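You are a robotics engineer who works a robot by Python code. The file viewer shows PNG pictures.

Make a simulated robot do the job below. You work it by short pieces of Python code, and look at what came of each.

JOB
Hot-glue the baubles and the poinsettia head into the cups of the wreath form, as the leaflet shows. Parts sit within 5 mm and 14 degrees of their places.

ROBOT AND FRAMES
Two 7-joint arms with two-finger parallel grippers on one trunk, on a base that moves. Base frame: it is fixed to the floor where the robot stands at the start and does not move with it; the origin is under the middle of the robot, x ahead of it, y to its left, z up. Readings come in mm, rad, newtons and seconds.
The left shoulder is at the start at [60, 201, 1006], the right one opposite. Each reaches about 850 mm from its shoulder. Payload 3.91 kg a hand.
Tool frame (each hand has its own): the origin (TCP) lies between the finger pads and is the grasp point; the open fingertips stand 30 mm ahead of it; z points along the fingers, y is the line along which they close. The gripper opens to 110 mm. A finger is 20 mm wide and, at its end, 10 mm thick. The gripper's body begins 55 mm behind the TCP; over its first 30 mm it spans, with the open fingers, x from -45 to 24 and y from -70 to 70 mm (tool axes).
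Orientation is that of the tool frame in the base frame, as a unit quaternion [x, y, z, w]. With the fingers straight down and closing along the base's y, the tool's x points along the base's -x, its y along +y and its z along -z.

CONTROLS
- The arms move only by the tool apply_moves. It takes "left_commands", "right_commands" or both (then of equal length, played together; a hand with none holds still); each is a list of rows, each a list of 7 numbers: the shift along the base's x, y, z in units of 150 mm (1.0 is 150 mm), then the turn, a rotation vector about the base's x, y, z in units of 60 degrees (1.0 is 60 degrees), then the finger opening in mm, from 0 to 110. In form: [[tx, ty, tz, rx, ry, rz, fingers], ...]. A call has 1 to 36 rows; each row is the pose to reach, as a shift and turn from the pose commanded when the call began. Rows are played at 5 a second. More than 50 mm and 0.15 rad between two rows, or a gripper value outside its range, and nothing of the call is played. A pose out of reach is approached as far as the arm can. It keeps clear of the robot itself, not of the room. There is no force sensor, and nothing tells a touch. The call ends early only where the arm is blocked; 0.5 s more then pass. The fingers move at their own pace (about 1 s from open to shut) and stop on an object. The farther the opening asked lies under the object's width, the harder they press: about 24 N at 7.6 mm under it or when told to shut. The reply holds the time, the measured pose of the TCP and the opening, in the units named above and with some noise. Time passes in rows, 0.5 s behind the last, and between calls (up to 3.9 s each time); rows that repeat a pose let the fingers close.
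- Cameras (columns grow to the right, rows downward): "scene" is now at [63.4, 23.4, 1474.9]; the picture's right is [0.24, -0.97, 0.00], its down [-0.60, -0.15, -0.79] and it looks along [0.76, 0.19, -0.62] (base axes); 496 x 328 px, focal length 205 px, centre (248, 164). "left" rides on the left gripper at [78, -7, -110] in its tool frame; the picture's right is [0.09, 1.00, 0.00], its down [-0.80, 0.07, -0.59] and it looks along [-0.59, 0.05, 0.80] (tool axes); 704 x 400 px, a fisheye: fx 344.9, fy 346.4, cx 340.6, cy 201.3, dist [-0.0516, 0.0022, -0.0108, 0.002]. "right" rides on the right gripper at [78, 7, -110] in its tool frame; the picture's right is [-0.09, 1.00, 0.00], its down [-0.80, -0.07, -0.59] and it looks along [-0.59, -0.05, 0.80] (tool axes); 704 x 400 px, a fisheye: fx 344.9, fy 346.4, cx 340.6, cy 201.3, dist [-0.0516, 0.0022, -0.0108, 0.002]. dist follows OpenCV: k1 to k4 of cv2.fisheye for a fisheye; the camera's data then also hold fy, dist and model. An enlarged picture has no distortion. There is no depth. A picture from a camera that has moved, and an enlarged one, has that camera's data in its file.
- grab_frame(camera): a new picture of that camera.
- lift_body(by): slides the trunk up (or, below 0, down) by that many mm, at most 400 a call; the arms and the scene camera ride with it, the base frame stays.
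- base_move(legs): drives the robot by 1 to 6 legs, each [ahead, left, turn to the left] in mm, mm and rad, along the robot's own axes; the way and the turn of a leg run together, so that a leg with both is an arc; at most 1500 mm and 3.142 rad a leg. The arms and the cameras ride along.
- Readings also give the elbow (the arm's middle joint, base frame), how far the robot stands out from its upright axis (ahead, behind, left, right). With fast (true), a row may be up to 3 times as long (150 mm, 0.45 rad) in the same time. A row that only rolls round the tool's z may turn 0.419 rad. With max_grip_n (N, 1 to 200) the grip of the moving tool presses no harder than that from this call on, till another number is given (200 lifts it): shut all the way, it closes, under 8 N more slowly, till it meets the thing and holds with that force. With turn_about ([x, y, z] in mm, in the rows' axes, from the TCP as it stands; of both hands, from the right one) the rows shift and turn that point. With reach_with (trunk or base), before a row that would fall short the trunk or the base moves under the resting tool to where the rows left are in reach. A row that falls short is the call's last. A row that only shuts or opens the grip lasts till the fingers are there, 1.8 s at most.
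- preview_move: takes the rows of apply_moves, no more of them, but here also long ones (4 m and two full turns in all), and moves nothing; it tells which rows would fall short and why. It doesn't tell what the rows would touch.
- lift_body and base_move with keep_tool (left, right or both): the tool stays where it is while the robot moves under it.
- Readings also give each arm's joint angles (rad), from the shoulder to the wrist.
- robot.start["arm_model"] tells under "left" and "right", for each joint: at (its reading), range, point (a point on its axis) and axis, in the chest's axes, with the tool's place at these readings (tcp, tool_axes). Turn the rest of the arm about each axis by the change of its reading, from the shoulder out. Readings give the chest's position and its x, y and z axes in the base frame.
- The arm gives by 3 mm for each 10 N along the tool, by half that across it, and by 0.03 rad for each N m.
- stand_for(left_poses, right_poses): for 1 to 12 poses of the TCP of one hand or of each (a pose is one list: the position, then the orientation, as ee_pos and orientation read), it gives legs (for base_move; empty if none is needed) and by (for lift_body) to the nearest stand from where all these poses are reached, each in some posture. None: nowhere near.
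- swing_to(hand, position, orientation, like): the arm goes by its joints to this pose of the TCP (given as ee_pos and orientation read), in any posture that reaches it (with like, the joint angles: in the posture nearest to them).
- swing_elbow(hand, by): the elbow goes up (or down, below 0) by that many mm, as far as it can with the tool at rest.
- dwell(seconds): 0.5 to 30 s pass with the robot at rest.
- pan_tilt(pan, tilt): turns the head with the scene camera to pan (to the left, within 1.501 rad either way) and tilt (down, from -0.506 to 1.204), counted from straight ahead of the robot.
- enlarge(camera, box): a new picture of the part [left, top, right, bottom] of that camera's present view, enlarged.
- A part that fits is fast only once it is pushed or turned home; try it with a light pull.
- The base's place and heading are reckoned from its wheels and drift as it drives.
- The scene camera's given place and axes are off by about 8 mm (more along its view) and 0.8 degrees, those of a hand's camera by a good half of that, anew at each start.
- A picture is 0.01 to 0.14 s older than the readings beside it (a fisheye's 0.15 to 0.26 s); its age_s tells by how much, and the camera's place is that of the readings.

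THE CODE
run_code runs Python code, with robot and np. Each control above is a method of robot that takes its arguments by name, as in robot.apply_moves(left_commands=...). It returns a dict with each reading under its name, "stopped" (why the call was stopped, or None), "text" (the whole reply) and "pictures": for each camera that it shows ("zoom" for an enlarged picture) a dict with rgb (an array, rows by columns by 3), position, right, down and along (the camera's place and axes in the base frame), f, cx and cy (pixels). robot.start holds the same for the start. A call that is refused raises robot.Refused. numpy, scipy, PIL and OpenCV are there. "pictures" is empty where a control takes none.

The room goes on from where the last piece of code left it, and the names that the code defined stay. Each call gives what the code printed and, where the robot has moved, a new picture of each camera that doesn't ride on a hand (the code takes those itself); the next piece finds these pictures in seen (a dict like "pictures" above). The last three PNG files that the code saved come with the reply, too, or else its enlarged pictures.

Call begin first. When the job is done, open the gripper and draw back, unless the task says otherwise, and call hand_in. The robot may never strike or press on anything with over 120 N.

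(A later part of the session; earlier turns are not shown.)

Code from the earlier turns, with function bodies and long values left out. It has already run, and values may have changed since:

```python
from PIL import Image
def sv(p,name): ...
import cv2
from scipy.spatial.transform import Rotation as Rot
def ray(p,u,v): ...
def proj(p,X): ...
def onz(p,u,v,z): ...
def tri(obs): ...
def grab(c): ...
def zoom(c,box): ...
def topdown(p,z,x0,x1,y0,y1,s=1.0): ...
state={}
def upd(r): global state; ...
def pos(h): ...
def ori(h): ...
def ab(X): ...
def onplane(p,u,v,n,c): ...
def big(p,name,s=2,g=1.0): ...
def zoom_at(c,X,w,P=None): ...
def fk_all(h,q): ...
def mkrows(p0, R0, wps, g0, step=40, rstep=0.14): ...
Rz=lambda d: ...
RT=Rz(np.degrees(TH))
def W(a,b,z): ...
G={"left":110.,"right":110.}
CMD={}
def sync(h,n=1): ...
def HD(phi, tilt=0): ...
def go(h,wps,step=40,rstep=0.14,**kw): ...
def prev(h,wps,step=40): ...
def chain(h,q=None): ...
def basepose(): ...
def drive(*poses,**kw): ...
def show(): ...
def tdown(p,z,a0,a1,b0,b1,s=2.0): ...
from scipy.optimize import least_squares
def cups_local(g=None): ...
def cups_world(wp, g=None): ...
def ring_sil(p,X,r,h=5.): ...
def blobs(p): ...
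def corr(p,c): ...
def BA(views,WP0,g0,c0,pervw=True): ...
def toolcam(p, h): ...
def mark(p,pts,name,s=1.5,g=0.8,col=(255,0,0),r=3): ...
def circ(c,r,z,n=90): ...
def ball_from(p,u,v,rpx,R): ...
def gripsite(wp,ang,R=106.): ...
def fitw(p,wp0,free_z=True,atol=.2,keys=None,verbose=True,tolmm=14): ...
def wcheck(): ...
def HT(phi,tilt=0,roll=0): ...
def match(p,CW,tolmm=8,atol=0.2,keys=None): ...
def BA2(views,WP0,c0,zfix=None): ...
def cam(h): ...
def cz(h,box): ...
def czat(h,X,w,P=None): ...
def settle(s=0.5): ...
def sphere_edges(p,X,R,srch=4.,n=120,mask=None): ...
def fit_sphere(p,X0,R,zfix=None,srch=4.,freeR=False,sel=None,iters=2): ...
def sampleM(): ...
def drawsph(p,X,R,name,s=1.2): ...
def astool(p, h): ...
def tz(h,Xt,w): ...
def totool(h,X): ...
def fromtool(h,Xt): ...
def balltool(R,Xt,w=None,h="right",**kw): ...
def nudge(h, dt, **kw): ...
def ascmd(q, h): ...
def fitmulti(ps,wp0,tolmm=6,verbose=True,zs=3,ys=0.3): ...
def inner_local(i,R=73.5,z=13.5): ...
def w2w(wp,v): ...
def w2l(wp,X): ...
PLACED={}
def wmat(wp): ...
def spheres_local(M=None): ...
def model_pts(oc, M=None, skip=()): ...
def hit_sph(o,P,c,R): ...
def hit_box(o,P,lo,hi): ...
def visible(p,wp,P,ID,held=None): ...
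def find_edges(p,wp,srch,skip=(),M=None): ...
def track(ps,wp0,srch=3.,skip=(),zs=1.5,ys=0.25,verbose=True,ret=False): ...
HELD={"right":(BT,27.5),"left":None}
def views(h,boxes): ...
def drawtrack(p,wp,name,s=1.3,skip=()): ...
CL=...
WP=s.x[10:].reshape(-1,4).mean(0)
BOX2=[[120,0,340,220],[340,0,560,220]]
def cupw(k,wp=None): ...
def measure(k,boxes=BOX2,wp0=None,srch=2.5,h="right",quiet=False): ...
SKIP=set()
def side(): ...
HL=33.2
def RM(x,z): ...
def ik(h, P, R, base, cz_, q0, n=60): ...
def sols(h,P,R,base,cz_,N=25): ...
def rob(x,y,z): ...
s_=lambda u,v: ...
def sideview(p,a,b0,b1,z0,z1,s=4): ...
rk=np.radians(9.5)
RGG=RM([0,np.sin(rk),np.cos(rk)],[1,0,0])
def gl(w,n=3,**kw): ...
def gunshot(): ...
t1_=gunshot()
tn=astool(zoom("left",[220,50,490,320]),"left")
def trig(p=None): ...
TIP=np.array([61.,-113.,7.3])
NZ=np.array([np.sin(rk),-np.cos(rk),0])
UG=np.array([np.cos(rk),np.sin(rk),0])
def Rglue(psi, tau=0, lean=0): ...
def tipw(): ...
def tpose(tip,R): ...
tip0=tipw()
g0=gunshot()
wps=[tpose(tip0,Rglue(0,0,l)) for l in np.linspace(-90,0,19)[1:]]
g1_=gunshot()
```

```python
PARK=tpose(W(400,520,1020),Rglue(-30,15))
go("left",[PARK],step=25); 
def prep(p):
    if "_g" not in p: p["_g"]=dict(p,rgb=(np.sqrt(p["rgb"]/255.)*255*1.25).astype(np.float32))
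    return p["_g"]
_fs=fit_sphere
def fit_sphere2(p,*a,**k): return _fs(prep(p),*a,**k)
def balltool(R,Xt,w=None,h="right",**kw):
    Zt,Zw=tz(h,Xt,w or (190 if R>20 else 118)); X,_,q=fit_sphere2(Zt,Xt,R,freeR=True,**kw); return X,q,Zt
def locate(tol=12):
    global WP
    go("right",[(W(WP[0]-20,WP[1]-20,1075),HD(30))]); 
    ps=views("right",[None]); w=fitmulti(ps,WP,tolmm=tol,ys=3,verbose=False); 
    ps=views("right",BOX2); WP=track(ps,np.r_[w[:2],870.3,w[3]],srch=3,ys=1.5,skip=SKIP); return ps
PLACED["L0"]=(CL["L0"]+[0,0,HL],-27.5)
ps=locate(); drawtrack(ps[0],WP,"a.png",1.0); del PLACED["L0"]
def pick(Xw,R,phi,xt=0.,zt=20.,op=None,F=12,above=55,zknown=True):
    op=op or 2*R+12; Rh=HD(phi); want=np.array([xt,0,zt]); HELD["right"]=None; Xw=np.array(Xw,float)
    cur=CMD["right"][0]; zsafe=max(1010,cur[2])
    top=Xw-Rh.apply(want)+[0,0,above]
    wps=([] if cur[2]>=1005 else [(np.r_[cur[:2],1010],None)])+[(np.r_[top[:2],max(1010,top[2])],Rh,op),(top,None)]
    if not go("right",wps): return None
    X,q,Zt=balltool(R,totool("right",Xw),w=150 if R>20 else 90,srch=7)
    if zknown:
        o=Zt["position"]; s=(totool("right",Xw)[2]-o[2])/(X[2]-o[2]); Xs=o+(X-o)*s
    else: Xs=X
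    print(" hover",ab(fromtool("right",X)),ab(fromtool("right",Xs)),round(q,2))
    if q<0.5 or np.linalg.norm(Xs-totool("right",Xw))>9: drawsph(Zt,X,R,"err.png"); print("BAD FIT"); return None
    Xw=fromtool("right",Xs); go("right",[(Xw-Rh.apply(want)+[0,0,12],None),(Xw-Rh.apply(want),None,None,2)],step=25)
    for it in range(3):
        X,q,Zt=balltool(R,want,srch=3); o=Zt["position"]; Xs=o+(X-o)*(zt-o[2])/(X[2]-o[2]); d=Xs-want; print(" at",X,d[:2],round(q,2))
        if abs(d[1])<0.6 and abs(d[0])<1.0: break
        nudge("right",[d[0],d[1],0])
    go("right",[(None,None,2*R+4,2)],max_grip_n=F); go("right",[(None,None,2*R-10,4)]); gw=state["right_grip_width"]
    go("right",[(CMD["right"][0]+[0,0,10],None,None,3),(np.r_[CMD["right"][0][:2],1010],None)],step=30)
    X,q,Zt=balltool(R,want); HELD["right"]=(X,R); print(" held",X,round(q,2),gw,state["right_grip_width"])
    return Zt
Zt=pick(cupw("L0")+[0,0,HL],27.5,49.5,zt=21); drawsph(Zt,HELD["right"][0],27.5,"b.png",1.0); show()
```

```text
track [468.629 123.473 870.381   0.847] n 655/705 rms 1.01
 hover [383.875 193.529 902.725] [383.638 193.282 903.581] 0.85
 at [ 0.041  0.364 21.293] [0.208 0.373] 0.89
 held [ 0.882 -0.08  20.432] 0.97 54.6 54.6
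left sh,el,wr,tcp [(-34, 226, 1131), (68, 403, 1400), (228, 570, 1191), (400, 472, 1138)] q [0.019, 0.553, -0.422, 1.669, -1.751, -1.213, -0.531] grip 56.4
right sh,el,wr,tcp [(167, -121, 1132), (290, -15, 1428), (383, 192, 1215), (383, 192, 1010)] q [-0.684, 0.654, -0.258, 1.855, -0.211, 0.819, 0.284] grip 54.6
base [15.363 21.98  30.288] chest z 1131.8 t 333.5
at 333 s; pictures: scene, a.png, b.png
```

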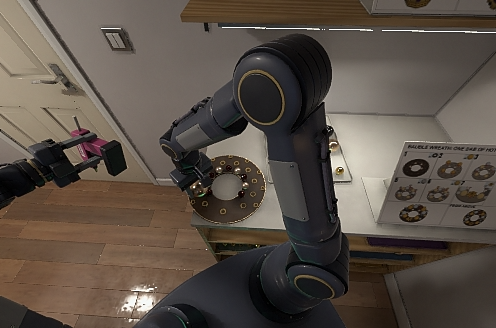

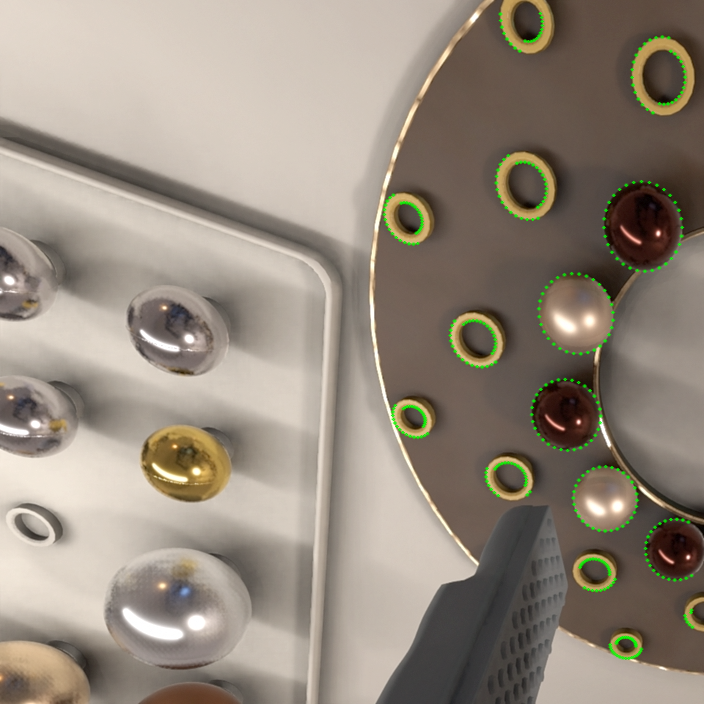

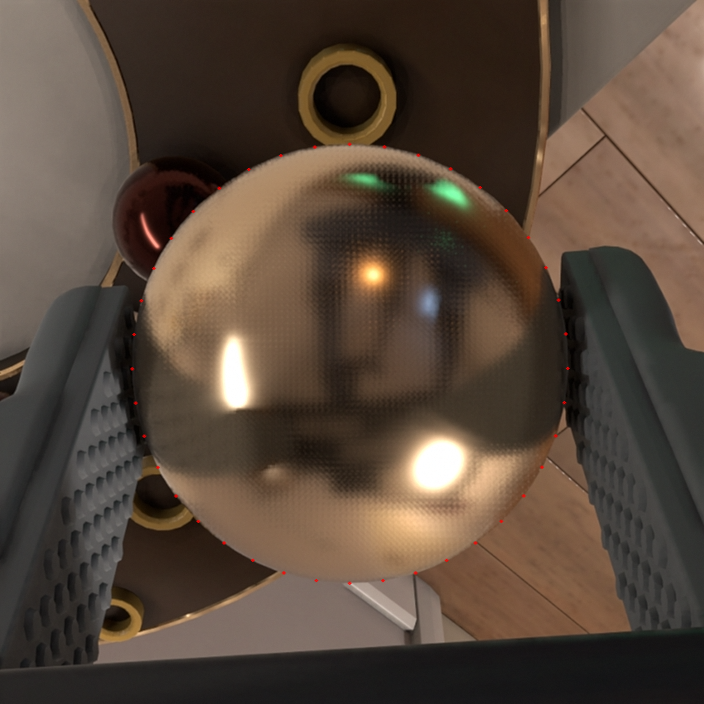

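```python
_vis=visible
def gunframe(): return np.array([NZ,UG,[0,0,1.]])
def visible(p,wp,P,ID,held=None):
    ok=_vis(p,wp,P,ID)
    if p.get("gun"):
        Rw,tw=wmat(wp); Pt=p["Rm"].inv().apply(P@Rw.T+tw-p["tcp"]); ot=p["Rm"].inv().apply(p["position"]-p["tcp"]); Gf=gunframe()
        Pg=(Pt-TIP)@Gf.T; og=(ot-TIP)@Gf.T
        for lo,hi in [([-170,-21,-17],[-50,21,17]),([-50,-16,-16],[-28,16,16]),([-30,-8,-8],[-18,8,8]),([-19,-4,-4],[1,4,4])]: ok&=~hit_box(og,Pg,lo,hi)
    return ok
def lviews(boxes=[[10,0,210,200]]):
    ps=views("left",boxes)
    for p in ps: p["gun"]=True
    return ps
WAIT=(W(590,-200,1040),HD(20))
go("right",[(W(450,50,1040),HD(30)),WAIT])
LV=[]
for k,h,psi,tau in [("L0",60,-40,15),("L0",25,-40,15),("L3",40,-60,15),("L6",40,-20,15),("L9",40,-40,25)]:
    go("left",[tpose(np.r_[tipw()[:2],max(tipw()[2],940)],CMD["left"][1]),tpose(cupw(k)+[0,0,70],Rglue(psi,tau)),tpose(cupw(k)+[0,0,h],Rglue(psi,tau))],step=30); settle()
    ps=lviews(); w=track(ps,WP,srch=6,zs=5,ys=1); LV.append((ps,w)); print(ab(pos("left")-CMD["left"][0]),state["left_grip_width"])
drawtrack(LV[1][0][0],LV[1][1],"a.png"); drawtrack(LV[3][0][0],LV[3][1],"b.png"); show()
```

```text
track [466.37  123.354 869.872   0.602] n 236/273 rms 1.50
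[ 1.49   1.094 -0.748] 56.4
track [467.138 123.687 870.257   0.586] n 250/311 rms 1.72
[ 0.016  0.902 -0.948] 56.3
track [466.499 123.902 871.063   0.602] n 142/180 rms 1.63
[ 1.319  0.359 -1.048] 56.3
track [467.957 125.419 869.87    0.268] n 32/36 rms 0.97
[ 1.897 -0.465  0.152] 56.7
track [467.537 123.994 870.95    0.525] n 107/114 rms 1.16
[ 0.078  0.369 -1.799] 56.0
left sh,el,wr,tcp [(-34, 223, 1132), (169, 188, 1399), (251, 108, 1108), (393, -10, 1022)] q [-0.935, 0.916, -0.084, 2.155, -0.325, -0.763, -1.45] grip 56.0
right sh,el,wr,tcp [(167, -125, 1131), (333, -175, 1421), (588, -204, 1244), (588, -202, 1039)] q [0.157, 0.361, -0.576, 1.644, -0.087, 0.969, -0.466] grip 54.6
base [15.363 21.98  30.288] chest z 1131.4 t 350.8
at 351 s; pictures: scene, a.png, b.png
```

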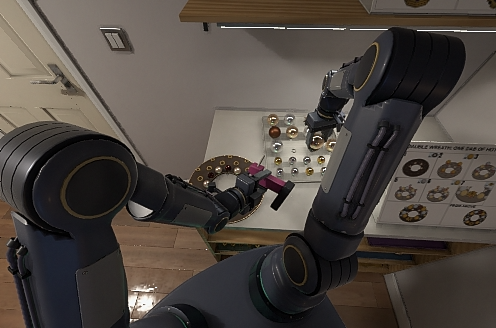

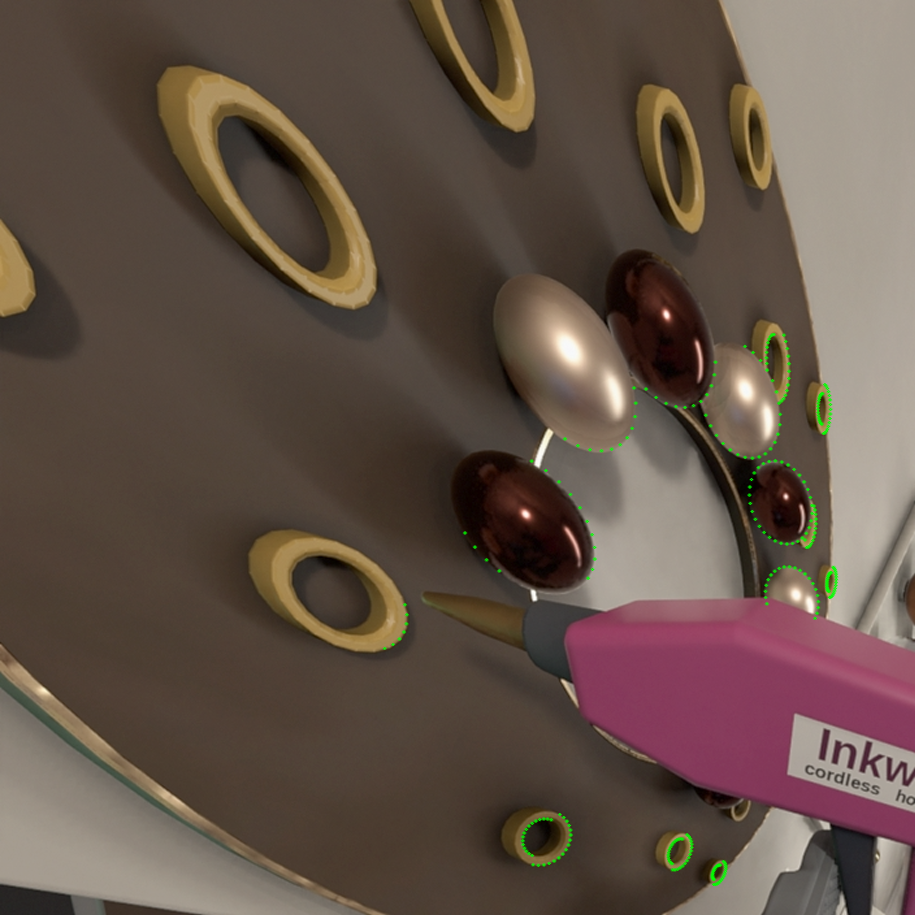

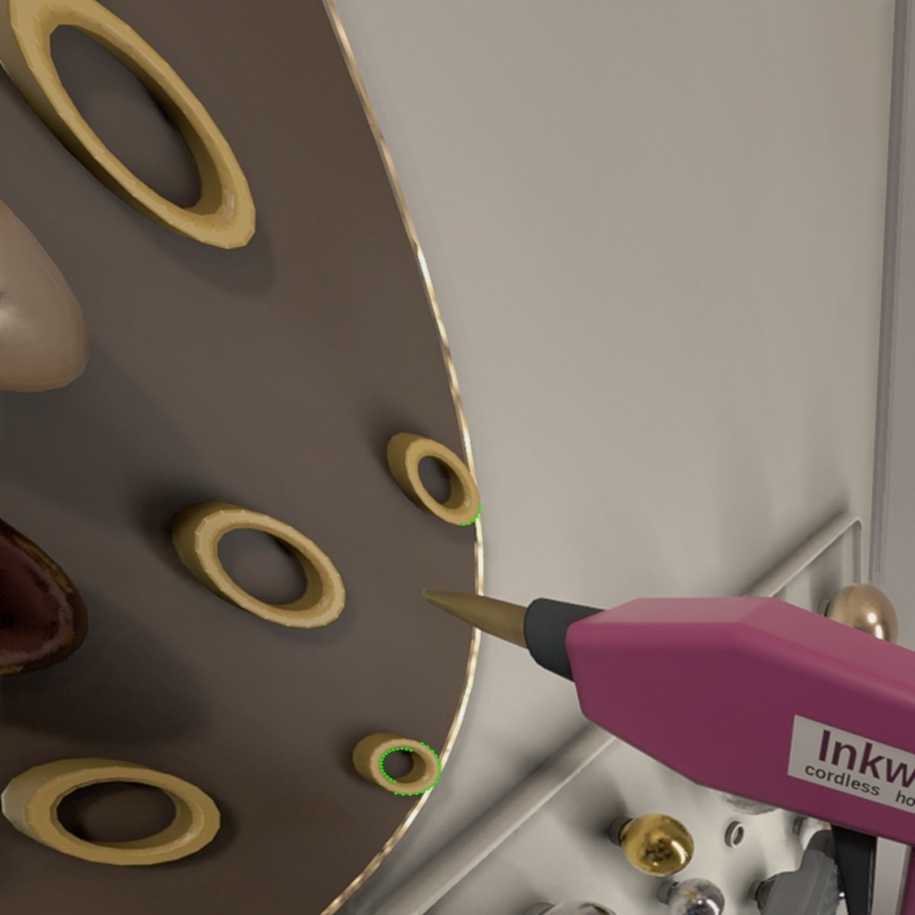

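```python
import inspect
def _vis(p,wp,P,ID,held=None):
    Rw,tw=wmat(wp); oc=Rw.T@(p["position"]-tw); ok=np.ones(len(P),bool)
    for j,(c,R) in enumerate(spheres_local()): ok&=~(hit_sph(oc,P,c,abs(R)+0.8)&(ID!=100+j))
    Pw=P@Rw.T+tw; uv=proj(p,Pw); H,Wd=p["rgb"].shape[:2]; m=12 if not p.get("model") else 4
    d=Pw-p["position"]; cs=d@p["along"]/np.linalg.norm(d,axis=1)
    ok&=(uv[:,0]>m)&(uv[:,0]<Wd-m)&(uv[:,1]>m)&(uv[:,1]<H-m)&(cs>(0.58 if p.get("model") else 0.36))
    if "Rm" in p:
        Pt=p["Rm"].inv().apply(Pw-p["tcp"]); ot=p["Rm"].inv().apply(p["position"]-p["tcp"]); g=p["gw"]/2
        for s in (1,-1):
            for z0,z1,th in [(5,32,12),(-60,8,21)]:
                ys=sorted([s*(g-1.5),s*(g+th)]); ok&=~hit_box(ot,Pt,[-12,ys[0],z0],[12,ys[1],z1])
        ok&=~hit_box(ot,Pt,[-45,-80,-100],[26,80,-53])
        if p.get("held") is not None: ok&=~hit_sph(ot,Pt,p["held"][0],p["held"][1]+1.5)
    return ok
for ps,w in LV: track(ps,w,srch=3,zs=5,ys=1)
LOFF=W(-1.5,0.5,0)
go("left",[tpose(cupw("L9")+[0,0,70],Rglue(-40,15)),tpose(cupw("L0")+LOFF+[0,0,70],Rglue(-40,15)),tpose(cupw("L0")+LOFF+[0,0,14],Rglue(-40,15))],step=30)
OBS=(W(500,60,1000),HD(125,15))
print(prev("right",[OBS])["text"]); go("right",[OBS]); settle(); show()
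ps=lviews([[20,0,170,150]]); wl=track(ps,WP,srch=3,zs=3); pl=ps[0]
P=cam("right"); big(P,"c.png",1.3); u,v=proj(P,cupw("L0")); print(u,v)
pr=views("right",[[int(u-60),int(max(0,v-60)),int(u+60),int(max(0,v-60))+120]]+BOX2); wr=track(pr,WP,srch=3); pr=pr[0]
mark(pl,[tipw(),cupw("L0",wl)+[0,0,-3]],"a.png",1.3,0.7); mark(pr,[tipw()+W(*(wr[:3]-wl[:3])),cupw("L0",wr)+[0,0,-3]],"b.png",1.3,0.7);
```

```text
track [466.266 123.254 869.769   0.641] n 474/519 rms 1.40
track [467.055 123.434 870.092   0.603] n 446/511 rms 1.59
track [466.482 123.753 870.833   0.555] n 232/275 rms 1.36
track [467.702 124.657 869.137   0.508] n 156/162 rms 0.77
track [467.421 123.988 871.069   0.56 ] n 275/302 rms 1.24
every row is in reach
left sh,el,wr,tcp [(-33, 223, 1133), (195, 312, 1365), (222, 271, 1057), (374, 144, 1003)] q [-0.442, 0.92, -0.234, 2.281, -0.911, -1.155, -1.459] grip 56.0
right sh,el,wr,tcp [(167, -125, 1133), (360, -144, 1410), (527, 12, 1199), (497, 56, 1001)] q [0.068, 0.483, -0.03, 1.854, -0.103, 0.817, -1.677] grip 54.6
base [15.363 21.98  30.288] chest z 1133.5 t 356.7
track [467.058 123.371 870.163   0.5  ] n 298/334 rms 1.27
367.6863651847657 201.4560563146522
track [471.233 123.828 870.31    0.862] n 552/581 rms 1.00
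at 357 s; pictures: scene, c.png, a.png, b.png
```

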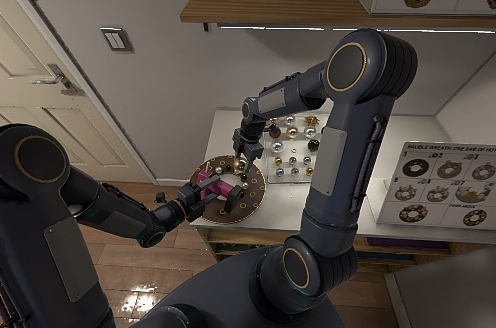

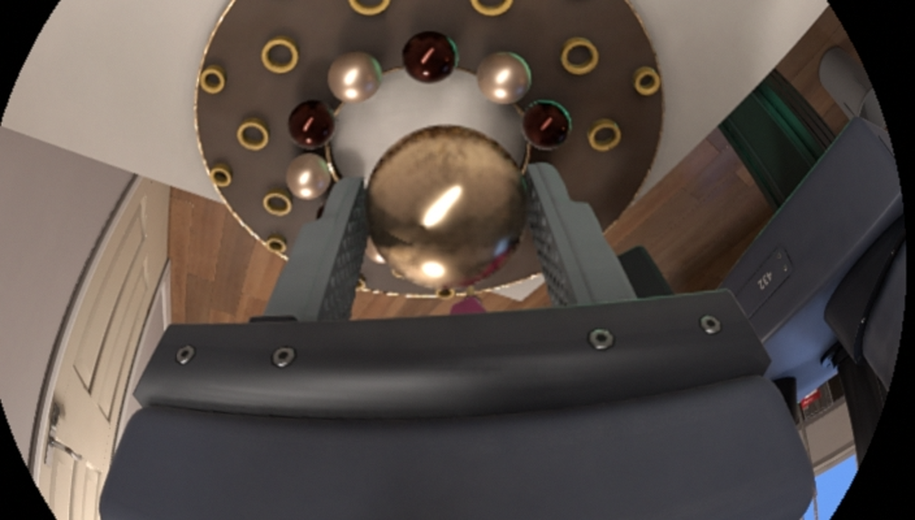

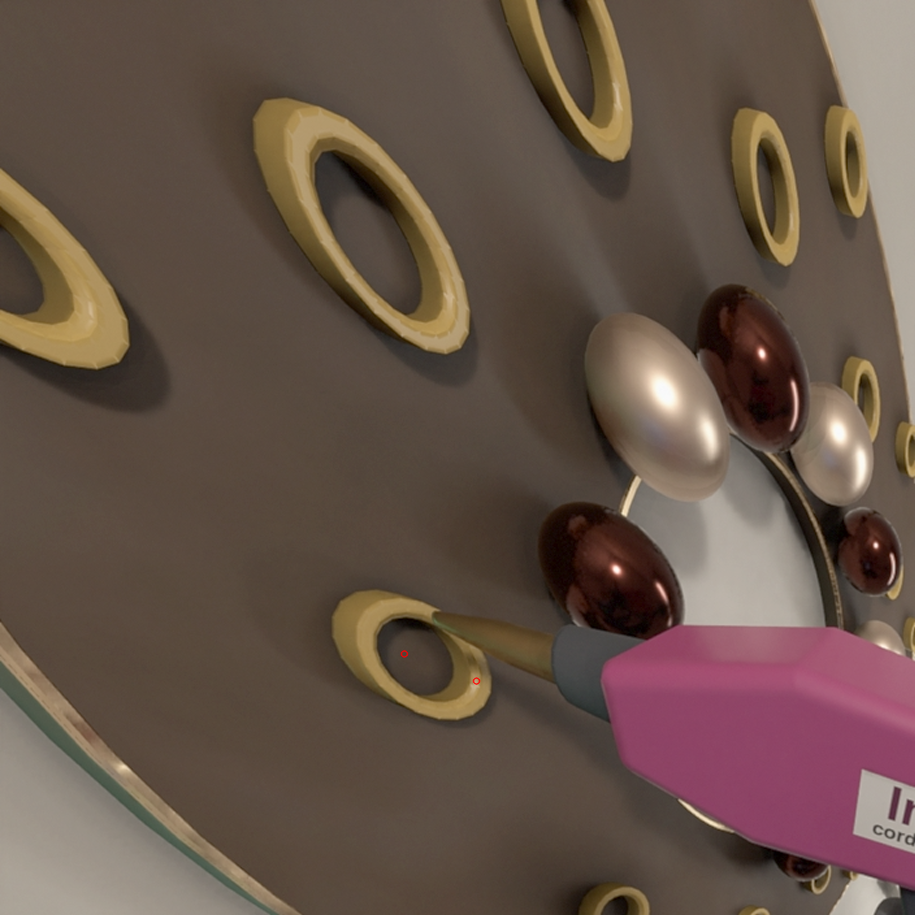

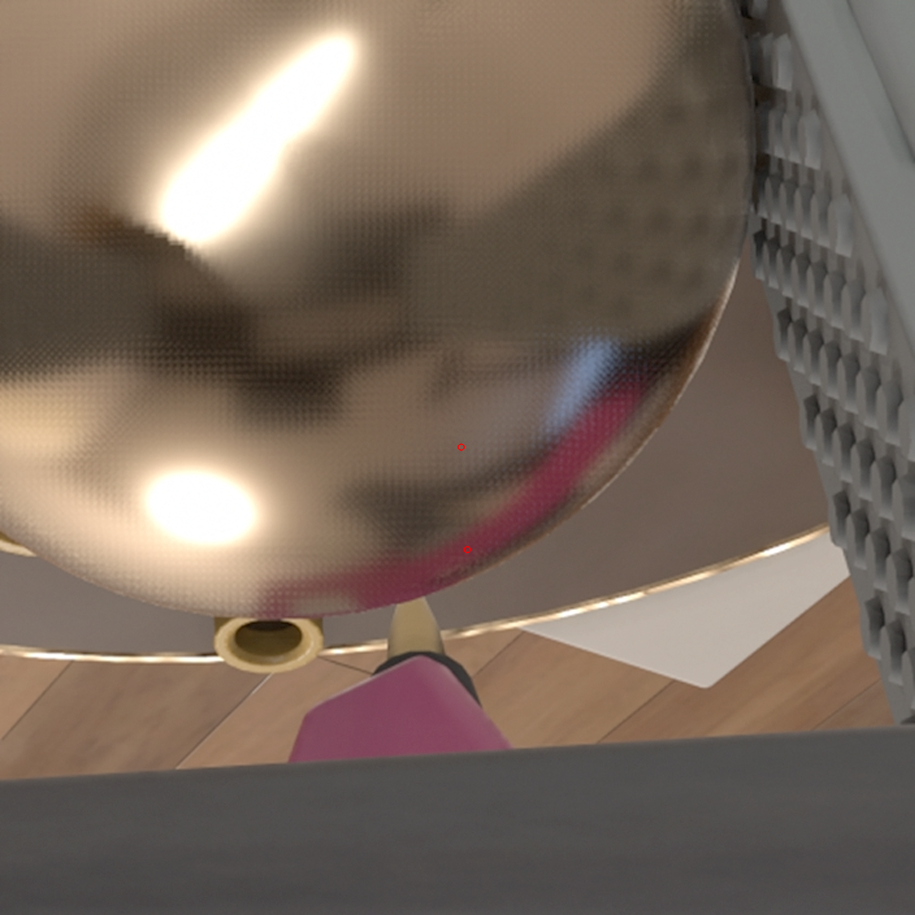

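```python
print(ab(pos("right")-CMD["right"][0]),ab(pos("left")-CMD["left"][0]))
g2_=gunshot(); Image.fromarray(np.hstack([(((p["rgb"]/255.)**0.6)*255).astype(np.uint8) for p in (g1_,g2_)])).save("c.png")
OBS=(W(560,130,1000),HD(120,15)); go("right",[OBS]); settle(); print(ab(pos("right")-CMD["right"][0]))
ps=lviews([[20,0,170,150]]); wl=track(ps,WP,srch=3,zs=3); pl=ps[0]
P=cam("right"); u,v=proj(P,cupw("L0")); print(u,v)
pr=views("right",[[int(u-60),int(max(0,v-60)),int(u+60),int(max(0,v-60))+120]]+BOX2); wr=track(pr,WP,srch=4); pr=pr[0]
mark(pl,[tipw(),cupw("L0",wl)+[0,0,-3]],"a.png",1.3,0.7); mark(pr,[tipw()+W(*(wr[:3]-wl[:3])),cupw("L0",wr)+[0,0,-3]],"b.png",1.3,0.7);
```

```text
[-2.024 -1.109 -0.5  ] [ 0.853  0.702 -0.948]
[-1.903 -0.68  -0.3  ]
track [467.134 123.294 870.134   0.511] n 293/334 rms 1.30
468.9411341949591 175.3442359285105
track [470.794 123.444 870.602   0.855] n 360/372 rms 1.13
at 358 s; pictures: scene, c.png, a.png, b.png
```

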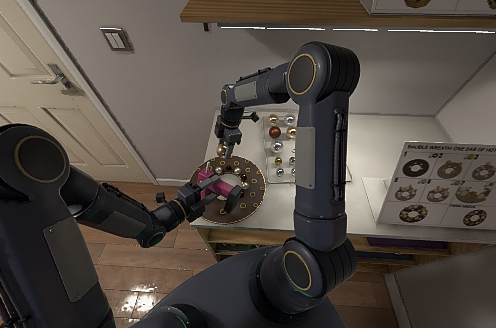

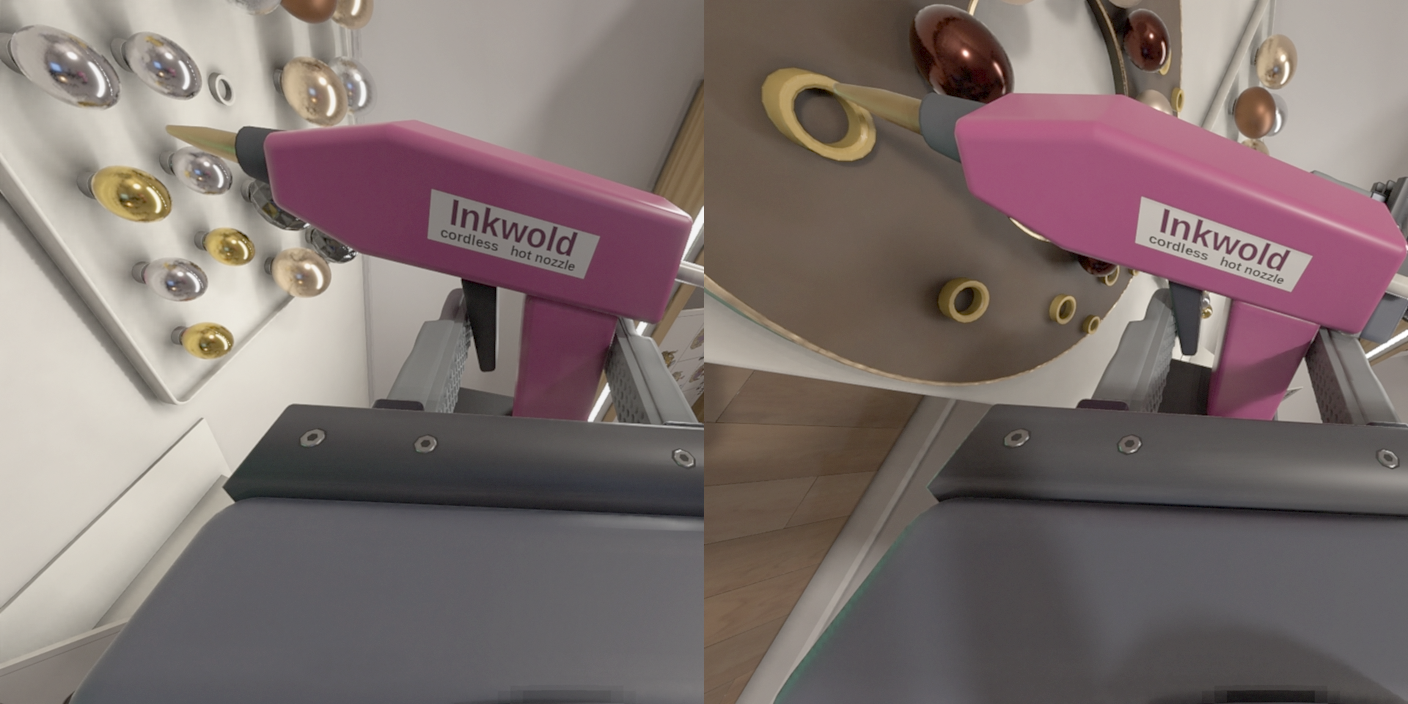

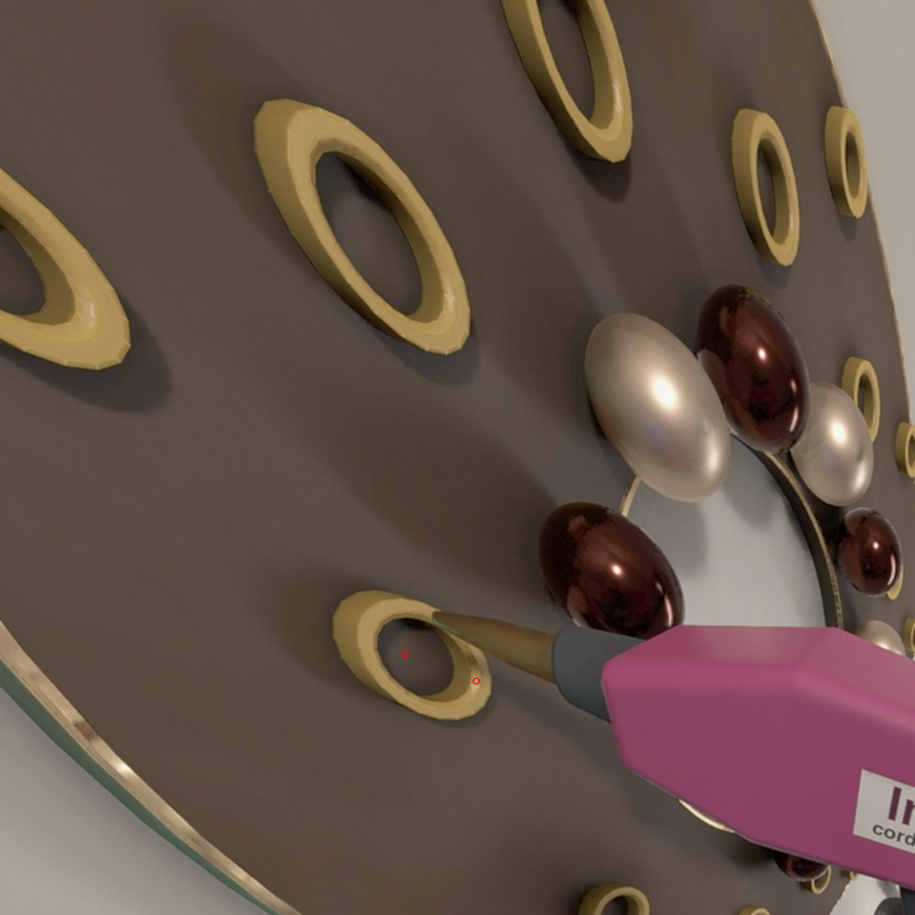

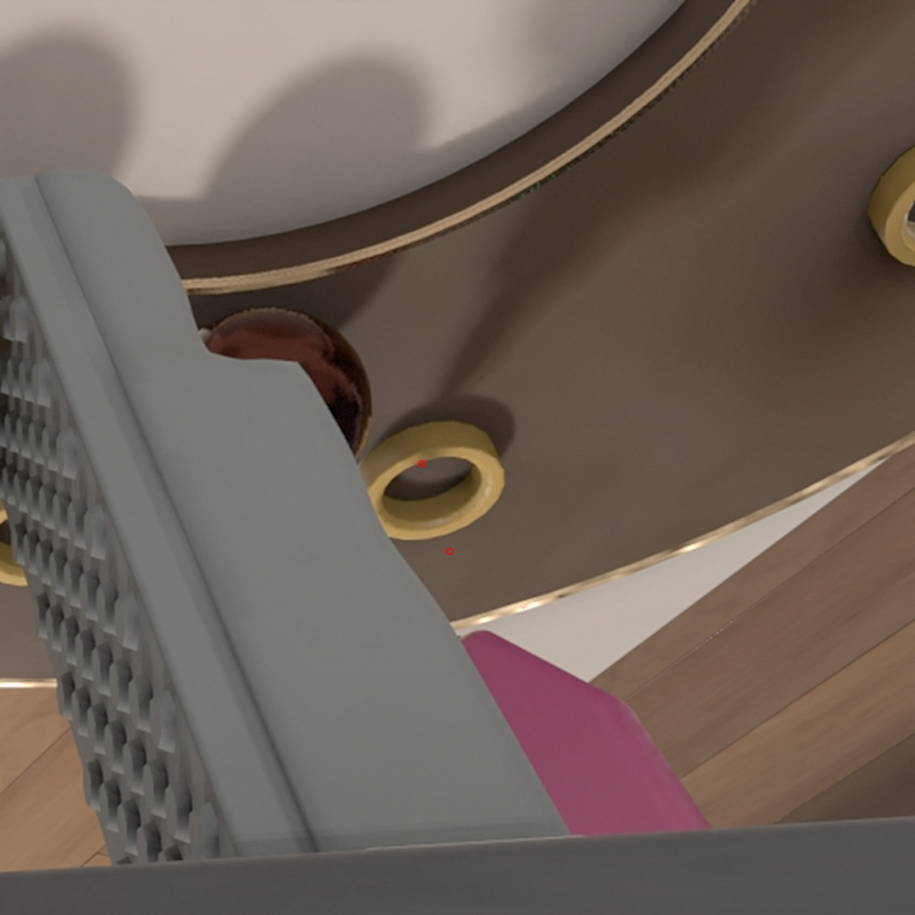

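```python
def label_corners(p,seed=None):
    a=p["rgb"].astype(np.float32); r=(a[...,1]+5)/(a[...,0]+5)
    pink=(r<0.62)&(a[...,2]>a[...,1]); pink=cv2.morphologyEx(pink.astype(np.uint8),cv2.MORPH_OPEN,np.ones((3,3),np.uint8))
    cs,hi=cv2.findContours(pink,cv2.RETR_CCOMP,cv2.CHAIN_APPROX_NONE)
    holes=[c for c,h in zip(cs,hi[0]) if h[3]>=0]; c=max(holes,key=cv2.contourArea); hl=cv2.convexHull(c)
    for e in np.linspace(0.005,0.06,30):
        q=cv2.approxPolyDP(hl,e*cv2.arcLength(hl,True),True)[:,0,:].astype(float)
        if len(q)==4: break
    cen=q.mean(0); o=np.argsort(q[:,0]); L=q[o[:2]]; R=q[o[2:]]; L=L[np.argsort(L[:,1])]; R=R[np.argsort(R[:,1])]; q=np.array([L[0],R[0],R[1],L[1]])
    gch=cv2.GaussianBlur(a[...,1],(0,0),0.8); lines=[]
    for i in range(4):
        A,B=q[i],q[(i+1)%4]; d=(B-A)/np.linalg.norm(B-A); n=np.array([d[1],-d[0]]); t=np.linspace(.12,.88,40); s=np.linspace(-5,5,81)
        P=A+t[:,None]*(B-A); Q=(P[:,None,:]+s[None,:,None]*n).astype(np.float32); v=cv2.remap(gch,Q[...,0],Q[...,1],cv2.INTER_CUBIC); g=np.maximum(-np.gradient(v,axis=1),0)**2
        off=(g*s).sum(1)/g.sum(1); pts=P+off[:,None]*n; vx,vy,x0,y0=cv2.fitLine(pts.astype(np.float32),cv2.DIST_HUBER,0,.01,.01).ravel(); lines.append(np.cross([x0,y0,1],[x0+vx*100,y0+vy*100,1]))
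    C=[np.cross(lines[i-1],lines[i]) for i in range(4)]; return np.array([c[:2]/c[2] for c in C])
LABW,LABH,LABN,LABS=49.8,13.5,77.7,14.0
def labpts(): return np.array([[-LABN,LABH/2,-LABS],[-LABN-LABW,LABH/2,-LABS],[-LABN-LABW,-LABH/2,-LABS],[-LABN,-LABH/2,-LABS]])
G0=np.array([[np.sin(rk),-np.cos(rk),0],[np.cos(rk),np.sin(rk),0],[0,0,1]]).T
def gunpose(p):
    C=label_corners(p); Lp=labpts()
    f=lambda x:(proj(p,Lp@(Rot.from_rotvec(x[3:]).as_matrix()@G0).T+x[:3])-C).ravel()
    s=least_squares(f,np.r_[61,-113,7,0,0,0.]); return s.x[:3],s.x[3:],np.abs(s.fun).max()
for n,p in [("upright",g0),("rolled",g1_),("now",g2_),("tn",tn),("t1",t1_)]:
    t,rv,e=gunpose(p); print(n,t,np.degrees(rv),round(e,2),proj(p,t))
Zl=astool(zoom("left",[220,20,440,240]),"left"); t,rv,e=gunpose(Zl); print(t,np.degrees(rv),e)
go("right",[(W(540,100,1000),HD(150,15))]); settle()
P=cam("right"); big(P,"c.png",1.3); u,v=proj(P,cupw("L0")); print(u,v,proj(P,cupw("P")))
pr=views("right",[[int(u-60),int(max(0,v-60)),int(u+60),int(max(0,v-60))+120]]+BOX2); wr=track(pr,WP,srch=4); pr=pr[0]
mark(pr,[fromtool("left",t)+W(*(wr[:3]-wl[:3])),cupw("L0",wr)+[0,0,-3]],"b.png",1.3,0.7); big(czat("right",cupw("P"),70,P),"a.png",1.0,0.7)
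```

```text
upright [  62.031 -113.536    7.913] [ 1.522 -4.143  0.735] 0.67 [158.757 128.113]
rolled [  61.889 -113.764    7.88 ] [ 1.55  -4.083  0.679] 0.67 [158.09  128.643]
now [  71.028 -109.44    -1.23 ] [1.044 9.356 5.246] 0.51 [121.329  87.306]
tn [  61.977 -113.46     8.328] [ 1.295 -3.732  0.71 ] 1.42 [-553.751 -130.132]
t1 [  62.115 -113.53     7.724] [ 1.598 -3.995  0.759] 0.69 [158.002 127.79 ]
[  70.918 -109.374   -0.776] [0.806 9.656 5.203] 1.3042819767327956
347.86445770913247 206.76337588524066 [420.59  193.267]
track [470.477 124.076 870.659   0.83 ] n 618/637 rms 1.10
at 360 s; pictures: scene, c.png, b.png, a.png
```

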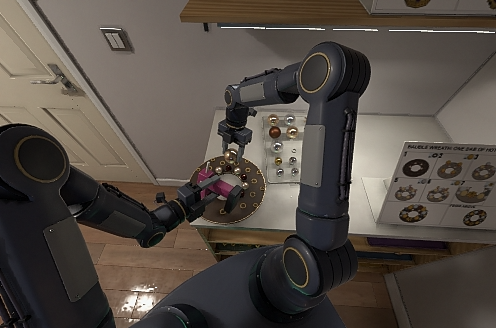

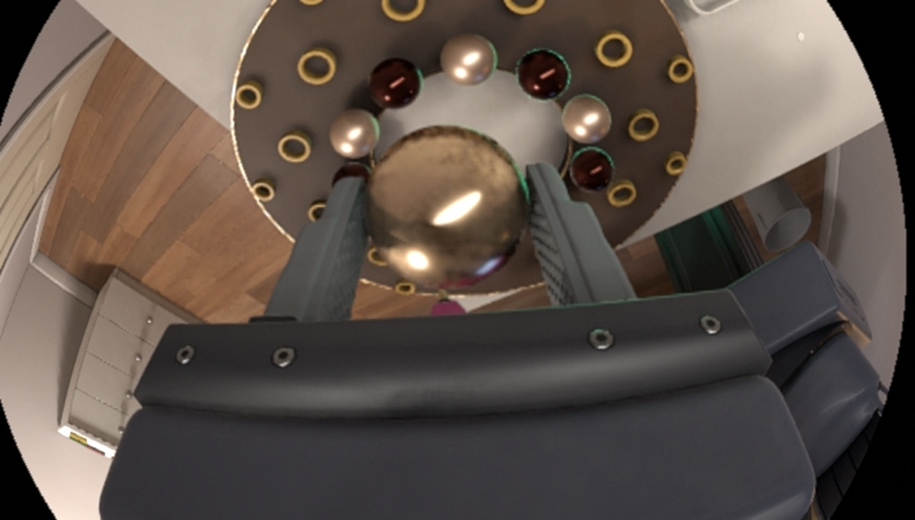

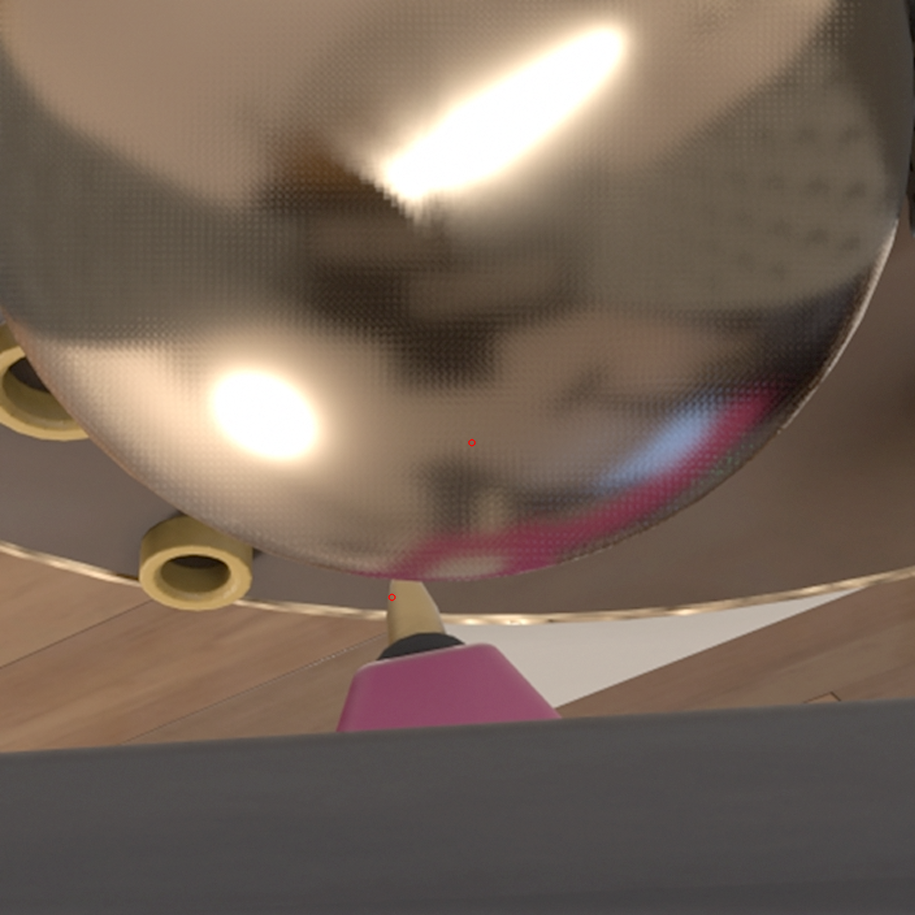

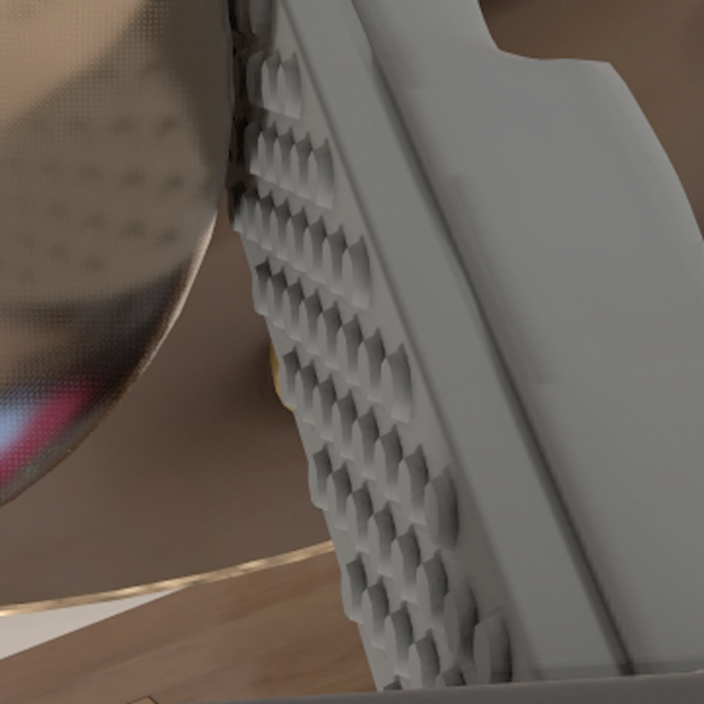

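```python
def smooth(p0,R0,wps,vmax=42,wmax=0.13,acc=0.35):
    # list of absolute (pos,Rot) along polyline with eased speed; acc = share of top speed gained per row
    pts=[(np.array(p0,float),R0)]
    for w in wps: pts.append((np.array(w[0],float) if w[0] is not None else pts[-1][0],w[1] if w[1] is not None else pts[-1][1]))
    L=[max(np.linalg.norm(b[0]-a[0])/vmax,(b[1]*a[1].inv()).magnitude()/wmax,1e-6) for a,b in zip(pts[:-1],pts[1:])]; S=np.r_[0,np.cumsum(L)]; n=1
    while True:
        v=np.array([min(1,acc*(i+1),acc*(n-i)) for i in range(n)])
        if v.sum()>=S[-1]-1e-9: break
        n+=1
    out=[]
    for s in np.cumsum(v)/v.sum()*S[-1]:
        j=min(np.searchsorted(S,s-1e-9,side="right")-1,len(L)-1); j=max(j,0); t=min(1,(s-S[j])/L[j]); a,b=pts[j],pts[j+1]
        out.append((a[0]+(b[0]-a[0])*t,Rot.from_rotvec((b[1]*a[1].inv()).as_rotvec()*t)*a[1]))
    return out
def play(left=None,right=None,**kw):
    # lists of (pos,Rot[,grip]) one per row
    T={h:list(v) for h,v in (("left",left),("right",right)) if v}; n=max(len(v) for v in T.values())
    for v in T.values(): v+=[v[-1]]*(n-len(v))
    for i in range(0,n,36):
        a={}
        for h,v in T.items():
            p0,R0=CMD[h]; rows=[]
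            for w in v[i:i+36]:
                if len(w)>2: G[h]=w[2]
                rows.append([float(x) for x in list((w[0]-p0)/150)+list((w[1]*R0.inv()).as_rotvec()/(np.pi/3))+[G[h]]])
            a[h+"_commands"]=rows
        r=upd(robot.apply_moves(**a,**kw))
        if r.get("stopped"):
            for h in T: sync(h)
            raise RuntimeError("stopped: "+r["text"][:600])
        for h,v in T.items(): w=v[min(i+35,n-1)]; CMD[h]=[np.array(w[0]),w[1]]
    for h in T:
        e=pos(h)-CMD[h][0]
        if np.linalg.norm(e)>4: print("LAG",h,ab(e))
def mv(h,wps,**kw): play(**{h:smooth(*CMD[h],wps,**kw)})
def Rlev(psi,tau=2): return RT*Rz(psi)*Rot.from_euler("y",tau,degrees=True)*RT.inv()*RM([0,1,0],[1,0,0])
def gunmeas(verbose=True):
    global TIP,NZ,UG,GR
    p=astool(zoom("left",[60,0,460,400]),"left"); t,rv,e=gunpose(p); GR=Rot.from_rotvec(rv).as_matrix()@G0; TIP=t; NZ=GR[:,0]; UG=GR[:,1]
    if verbose: print(" gun tip",t,"rot",np.degrees(rv).round(1),"res %.2f"%e,"w",state["left_grip_width"])
    return p
def gunframe(): return GR.T
gunmeas()
mv("right",[(W(560,30,1040),HD(90)),WAIT])
mv("left",[(CMD["left"][0]+[0,0,25],None),tpose(cupw("L0")+LOFF+[0,0,40],Rlev(-40)),tpose(cupw("L0")+LOFF+[0,0,22],Rlev(-40))],vmax=20,wmax=0.06); gunmeas()
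mv("right",[(W(590,40,1020),HD(90)),(W(560,150,985),HD(140,25))]); settle(); show()
ps=lviews([[20,0,170,150]]); wl=track(ps,WP,srch=3,zs=3); pl=ps[0]
P=cam("right"); u,v=proj(P,cupw("L0")); print(u,v)
pr=views("right",[[int(u-60),int(max(0,v-45)),int(u+60),int(max(0,v-45))+120]]+BOX2); wr=track(pr,WP,srch=4); pr=pr[0]
mark(pl,[tipw(),cupw("L0",wl)+[0,0,-3]],"a.png",1.3,0.7); mark(pr,[tipw()+W(*(wr[:3]-wl[:3])),cupw("L0",wr)+[0,0,-3]],"b.png",1.3,0.7); big(P,"c.png",1.3)
```

```text
gun tip [  71.047 -109.437   -1.288] rot [1.1 9.4 5.3] res 0.52 w 56.0
 gun tip [  70.946 -109.471   -1.075] rot [0.9 9.5 5.2] res 0.52 w 56.0
left sh,el,wr,tcp [(-33, 223, 1133), (235, 323, 1312), (184, 267, 1009), (341, 135, 1002)] q [-0.361, 1.105, -0.229, 2.339, -0.951, -1.545, -1.817] grip 56.0
right sh,el,wr,tcp [(168, -124, 1133), (438, -99, 1335), (624, 90, 1172), (557, 147, 986)] q [0.15, 0.827, 0.162, 1.36, -0.063, 1.105, -1.89] grip 54.6
base [15.363 21.98  30.288] chest z 1133.5 t 371.8
track [466.712 123.319 870.13    0.571] n 263/317 rms 1.61
429.0221259819413 164.68135711066066
track [470.979 123.37  869.854   0.79 ] n 388/407 rms 1.35
at 372 s; pictures: scene, a.png, b.png, c.png
```

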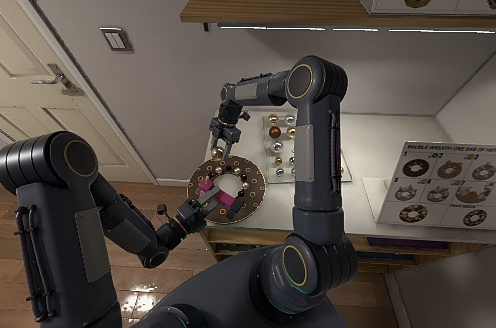

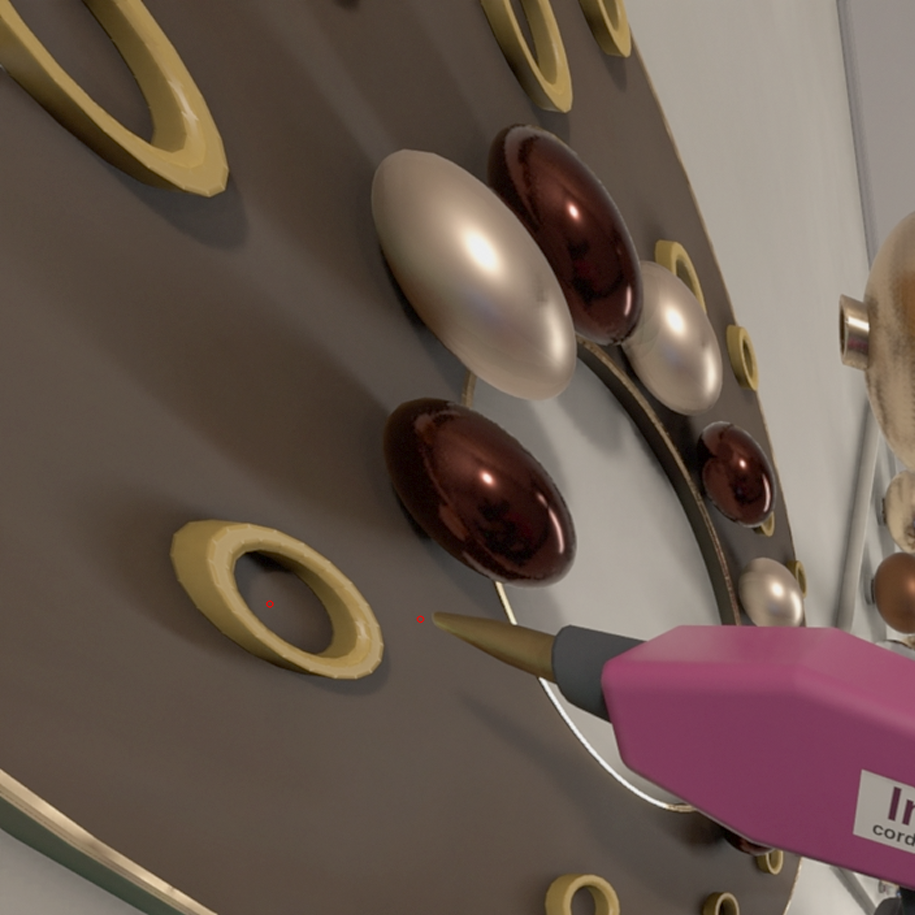

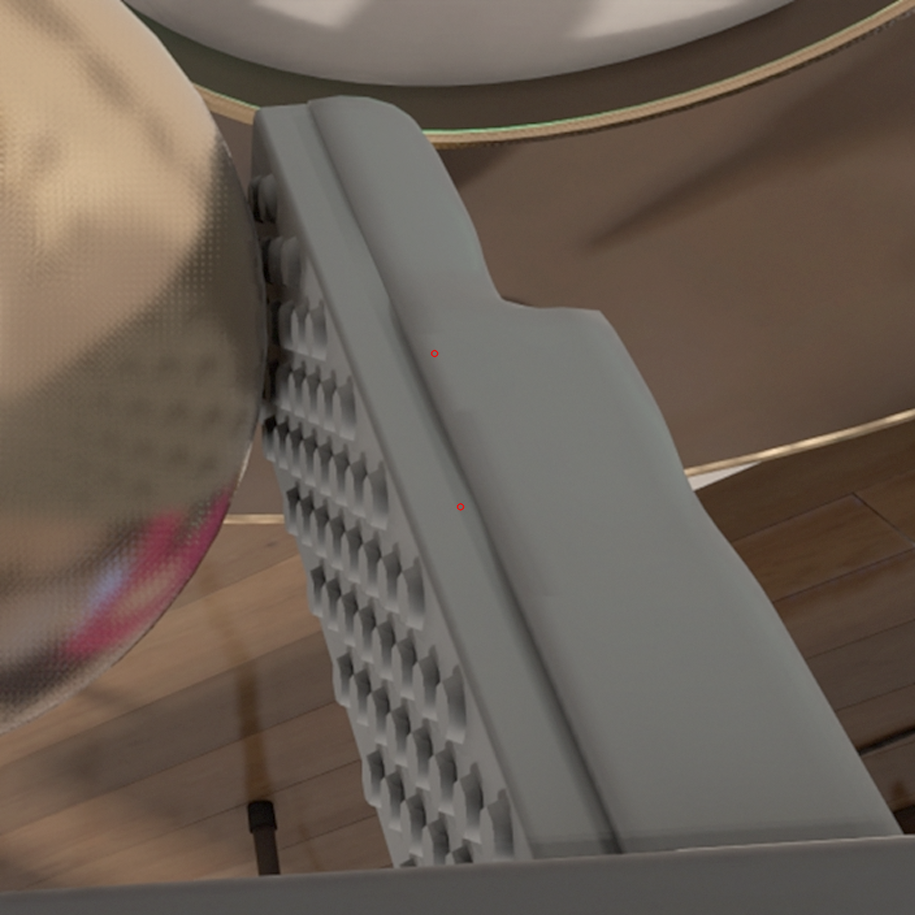

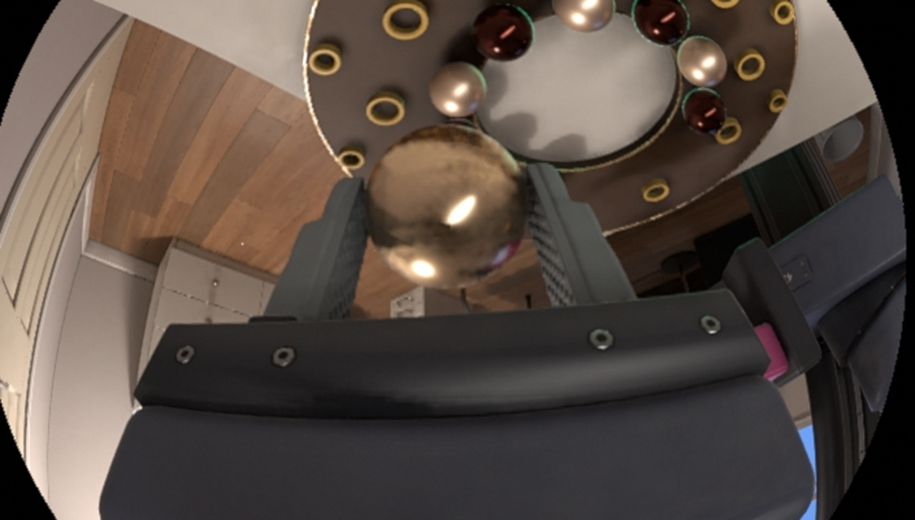

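```python
mv("right",[(W(560,150,985),HD(118,25))]); settle()
ps=lviews([[20,0,170,150]]); wl=track(ps,WP,srch=3,zs=3); pl=ps[0]
P=cam("right"); u,v=proj(P,cupw("L0")); print(u,v)
pr=views("right",[[int(u-60),int(max(0,v-45)),int(u+60),int(max(0,v-45))+120]]+BOX2); wr=track(pr,WP,srch=4); pr=pr[0]
mark(pl,[tipw(),cupw("L0",wl)+[0,0,-3]],"a.png",1.3,0.7); mark(pr,[tipw()+W(*(wr[:3]-wl[:3])),cupw("L0",wr)+[0,0,-3]],"b.png",1.3,0.7);
```

```text
track [466.611 123.336 870.18    0.58 ] n 263/315 rms 1.58
490.8033651055066 136.1449744905602
track [470.338 123.367 870.474   0.807] n 384/415 rms 1.26
at 374 s; pictures: scene, a.png, b.png
```

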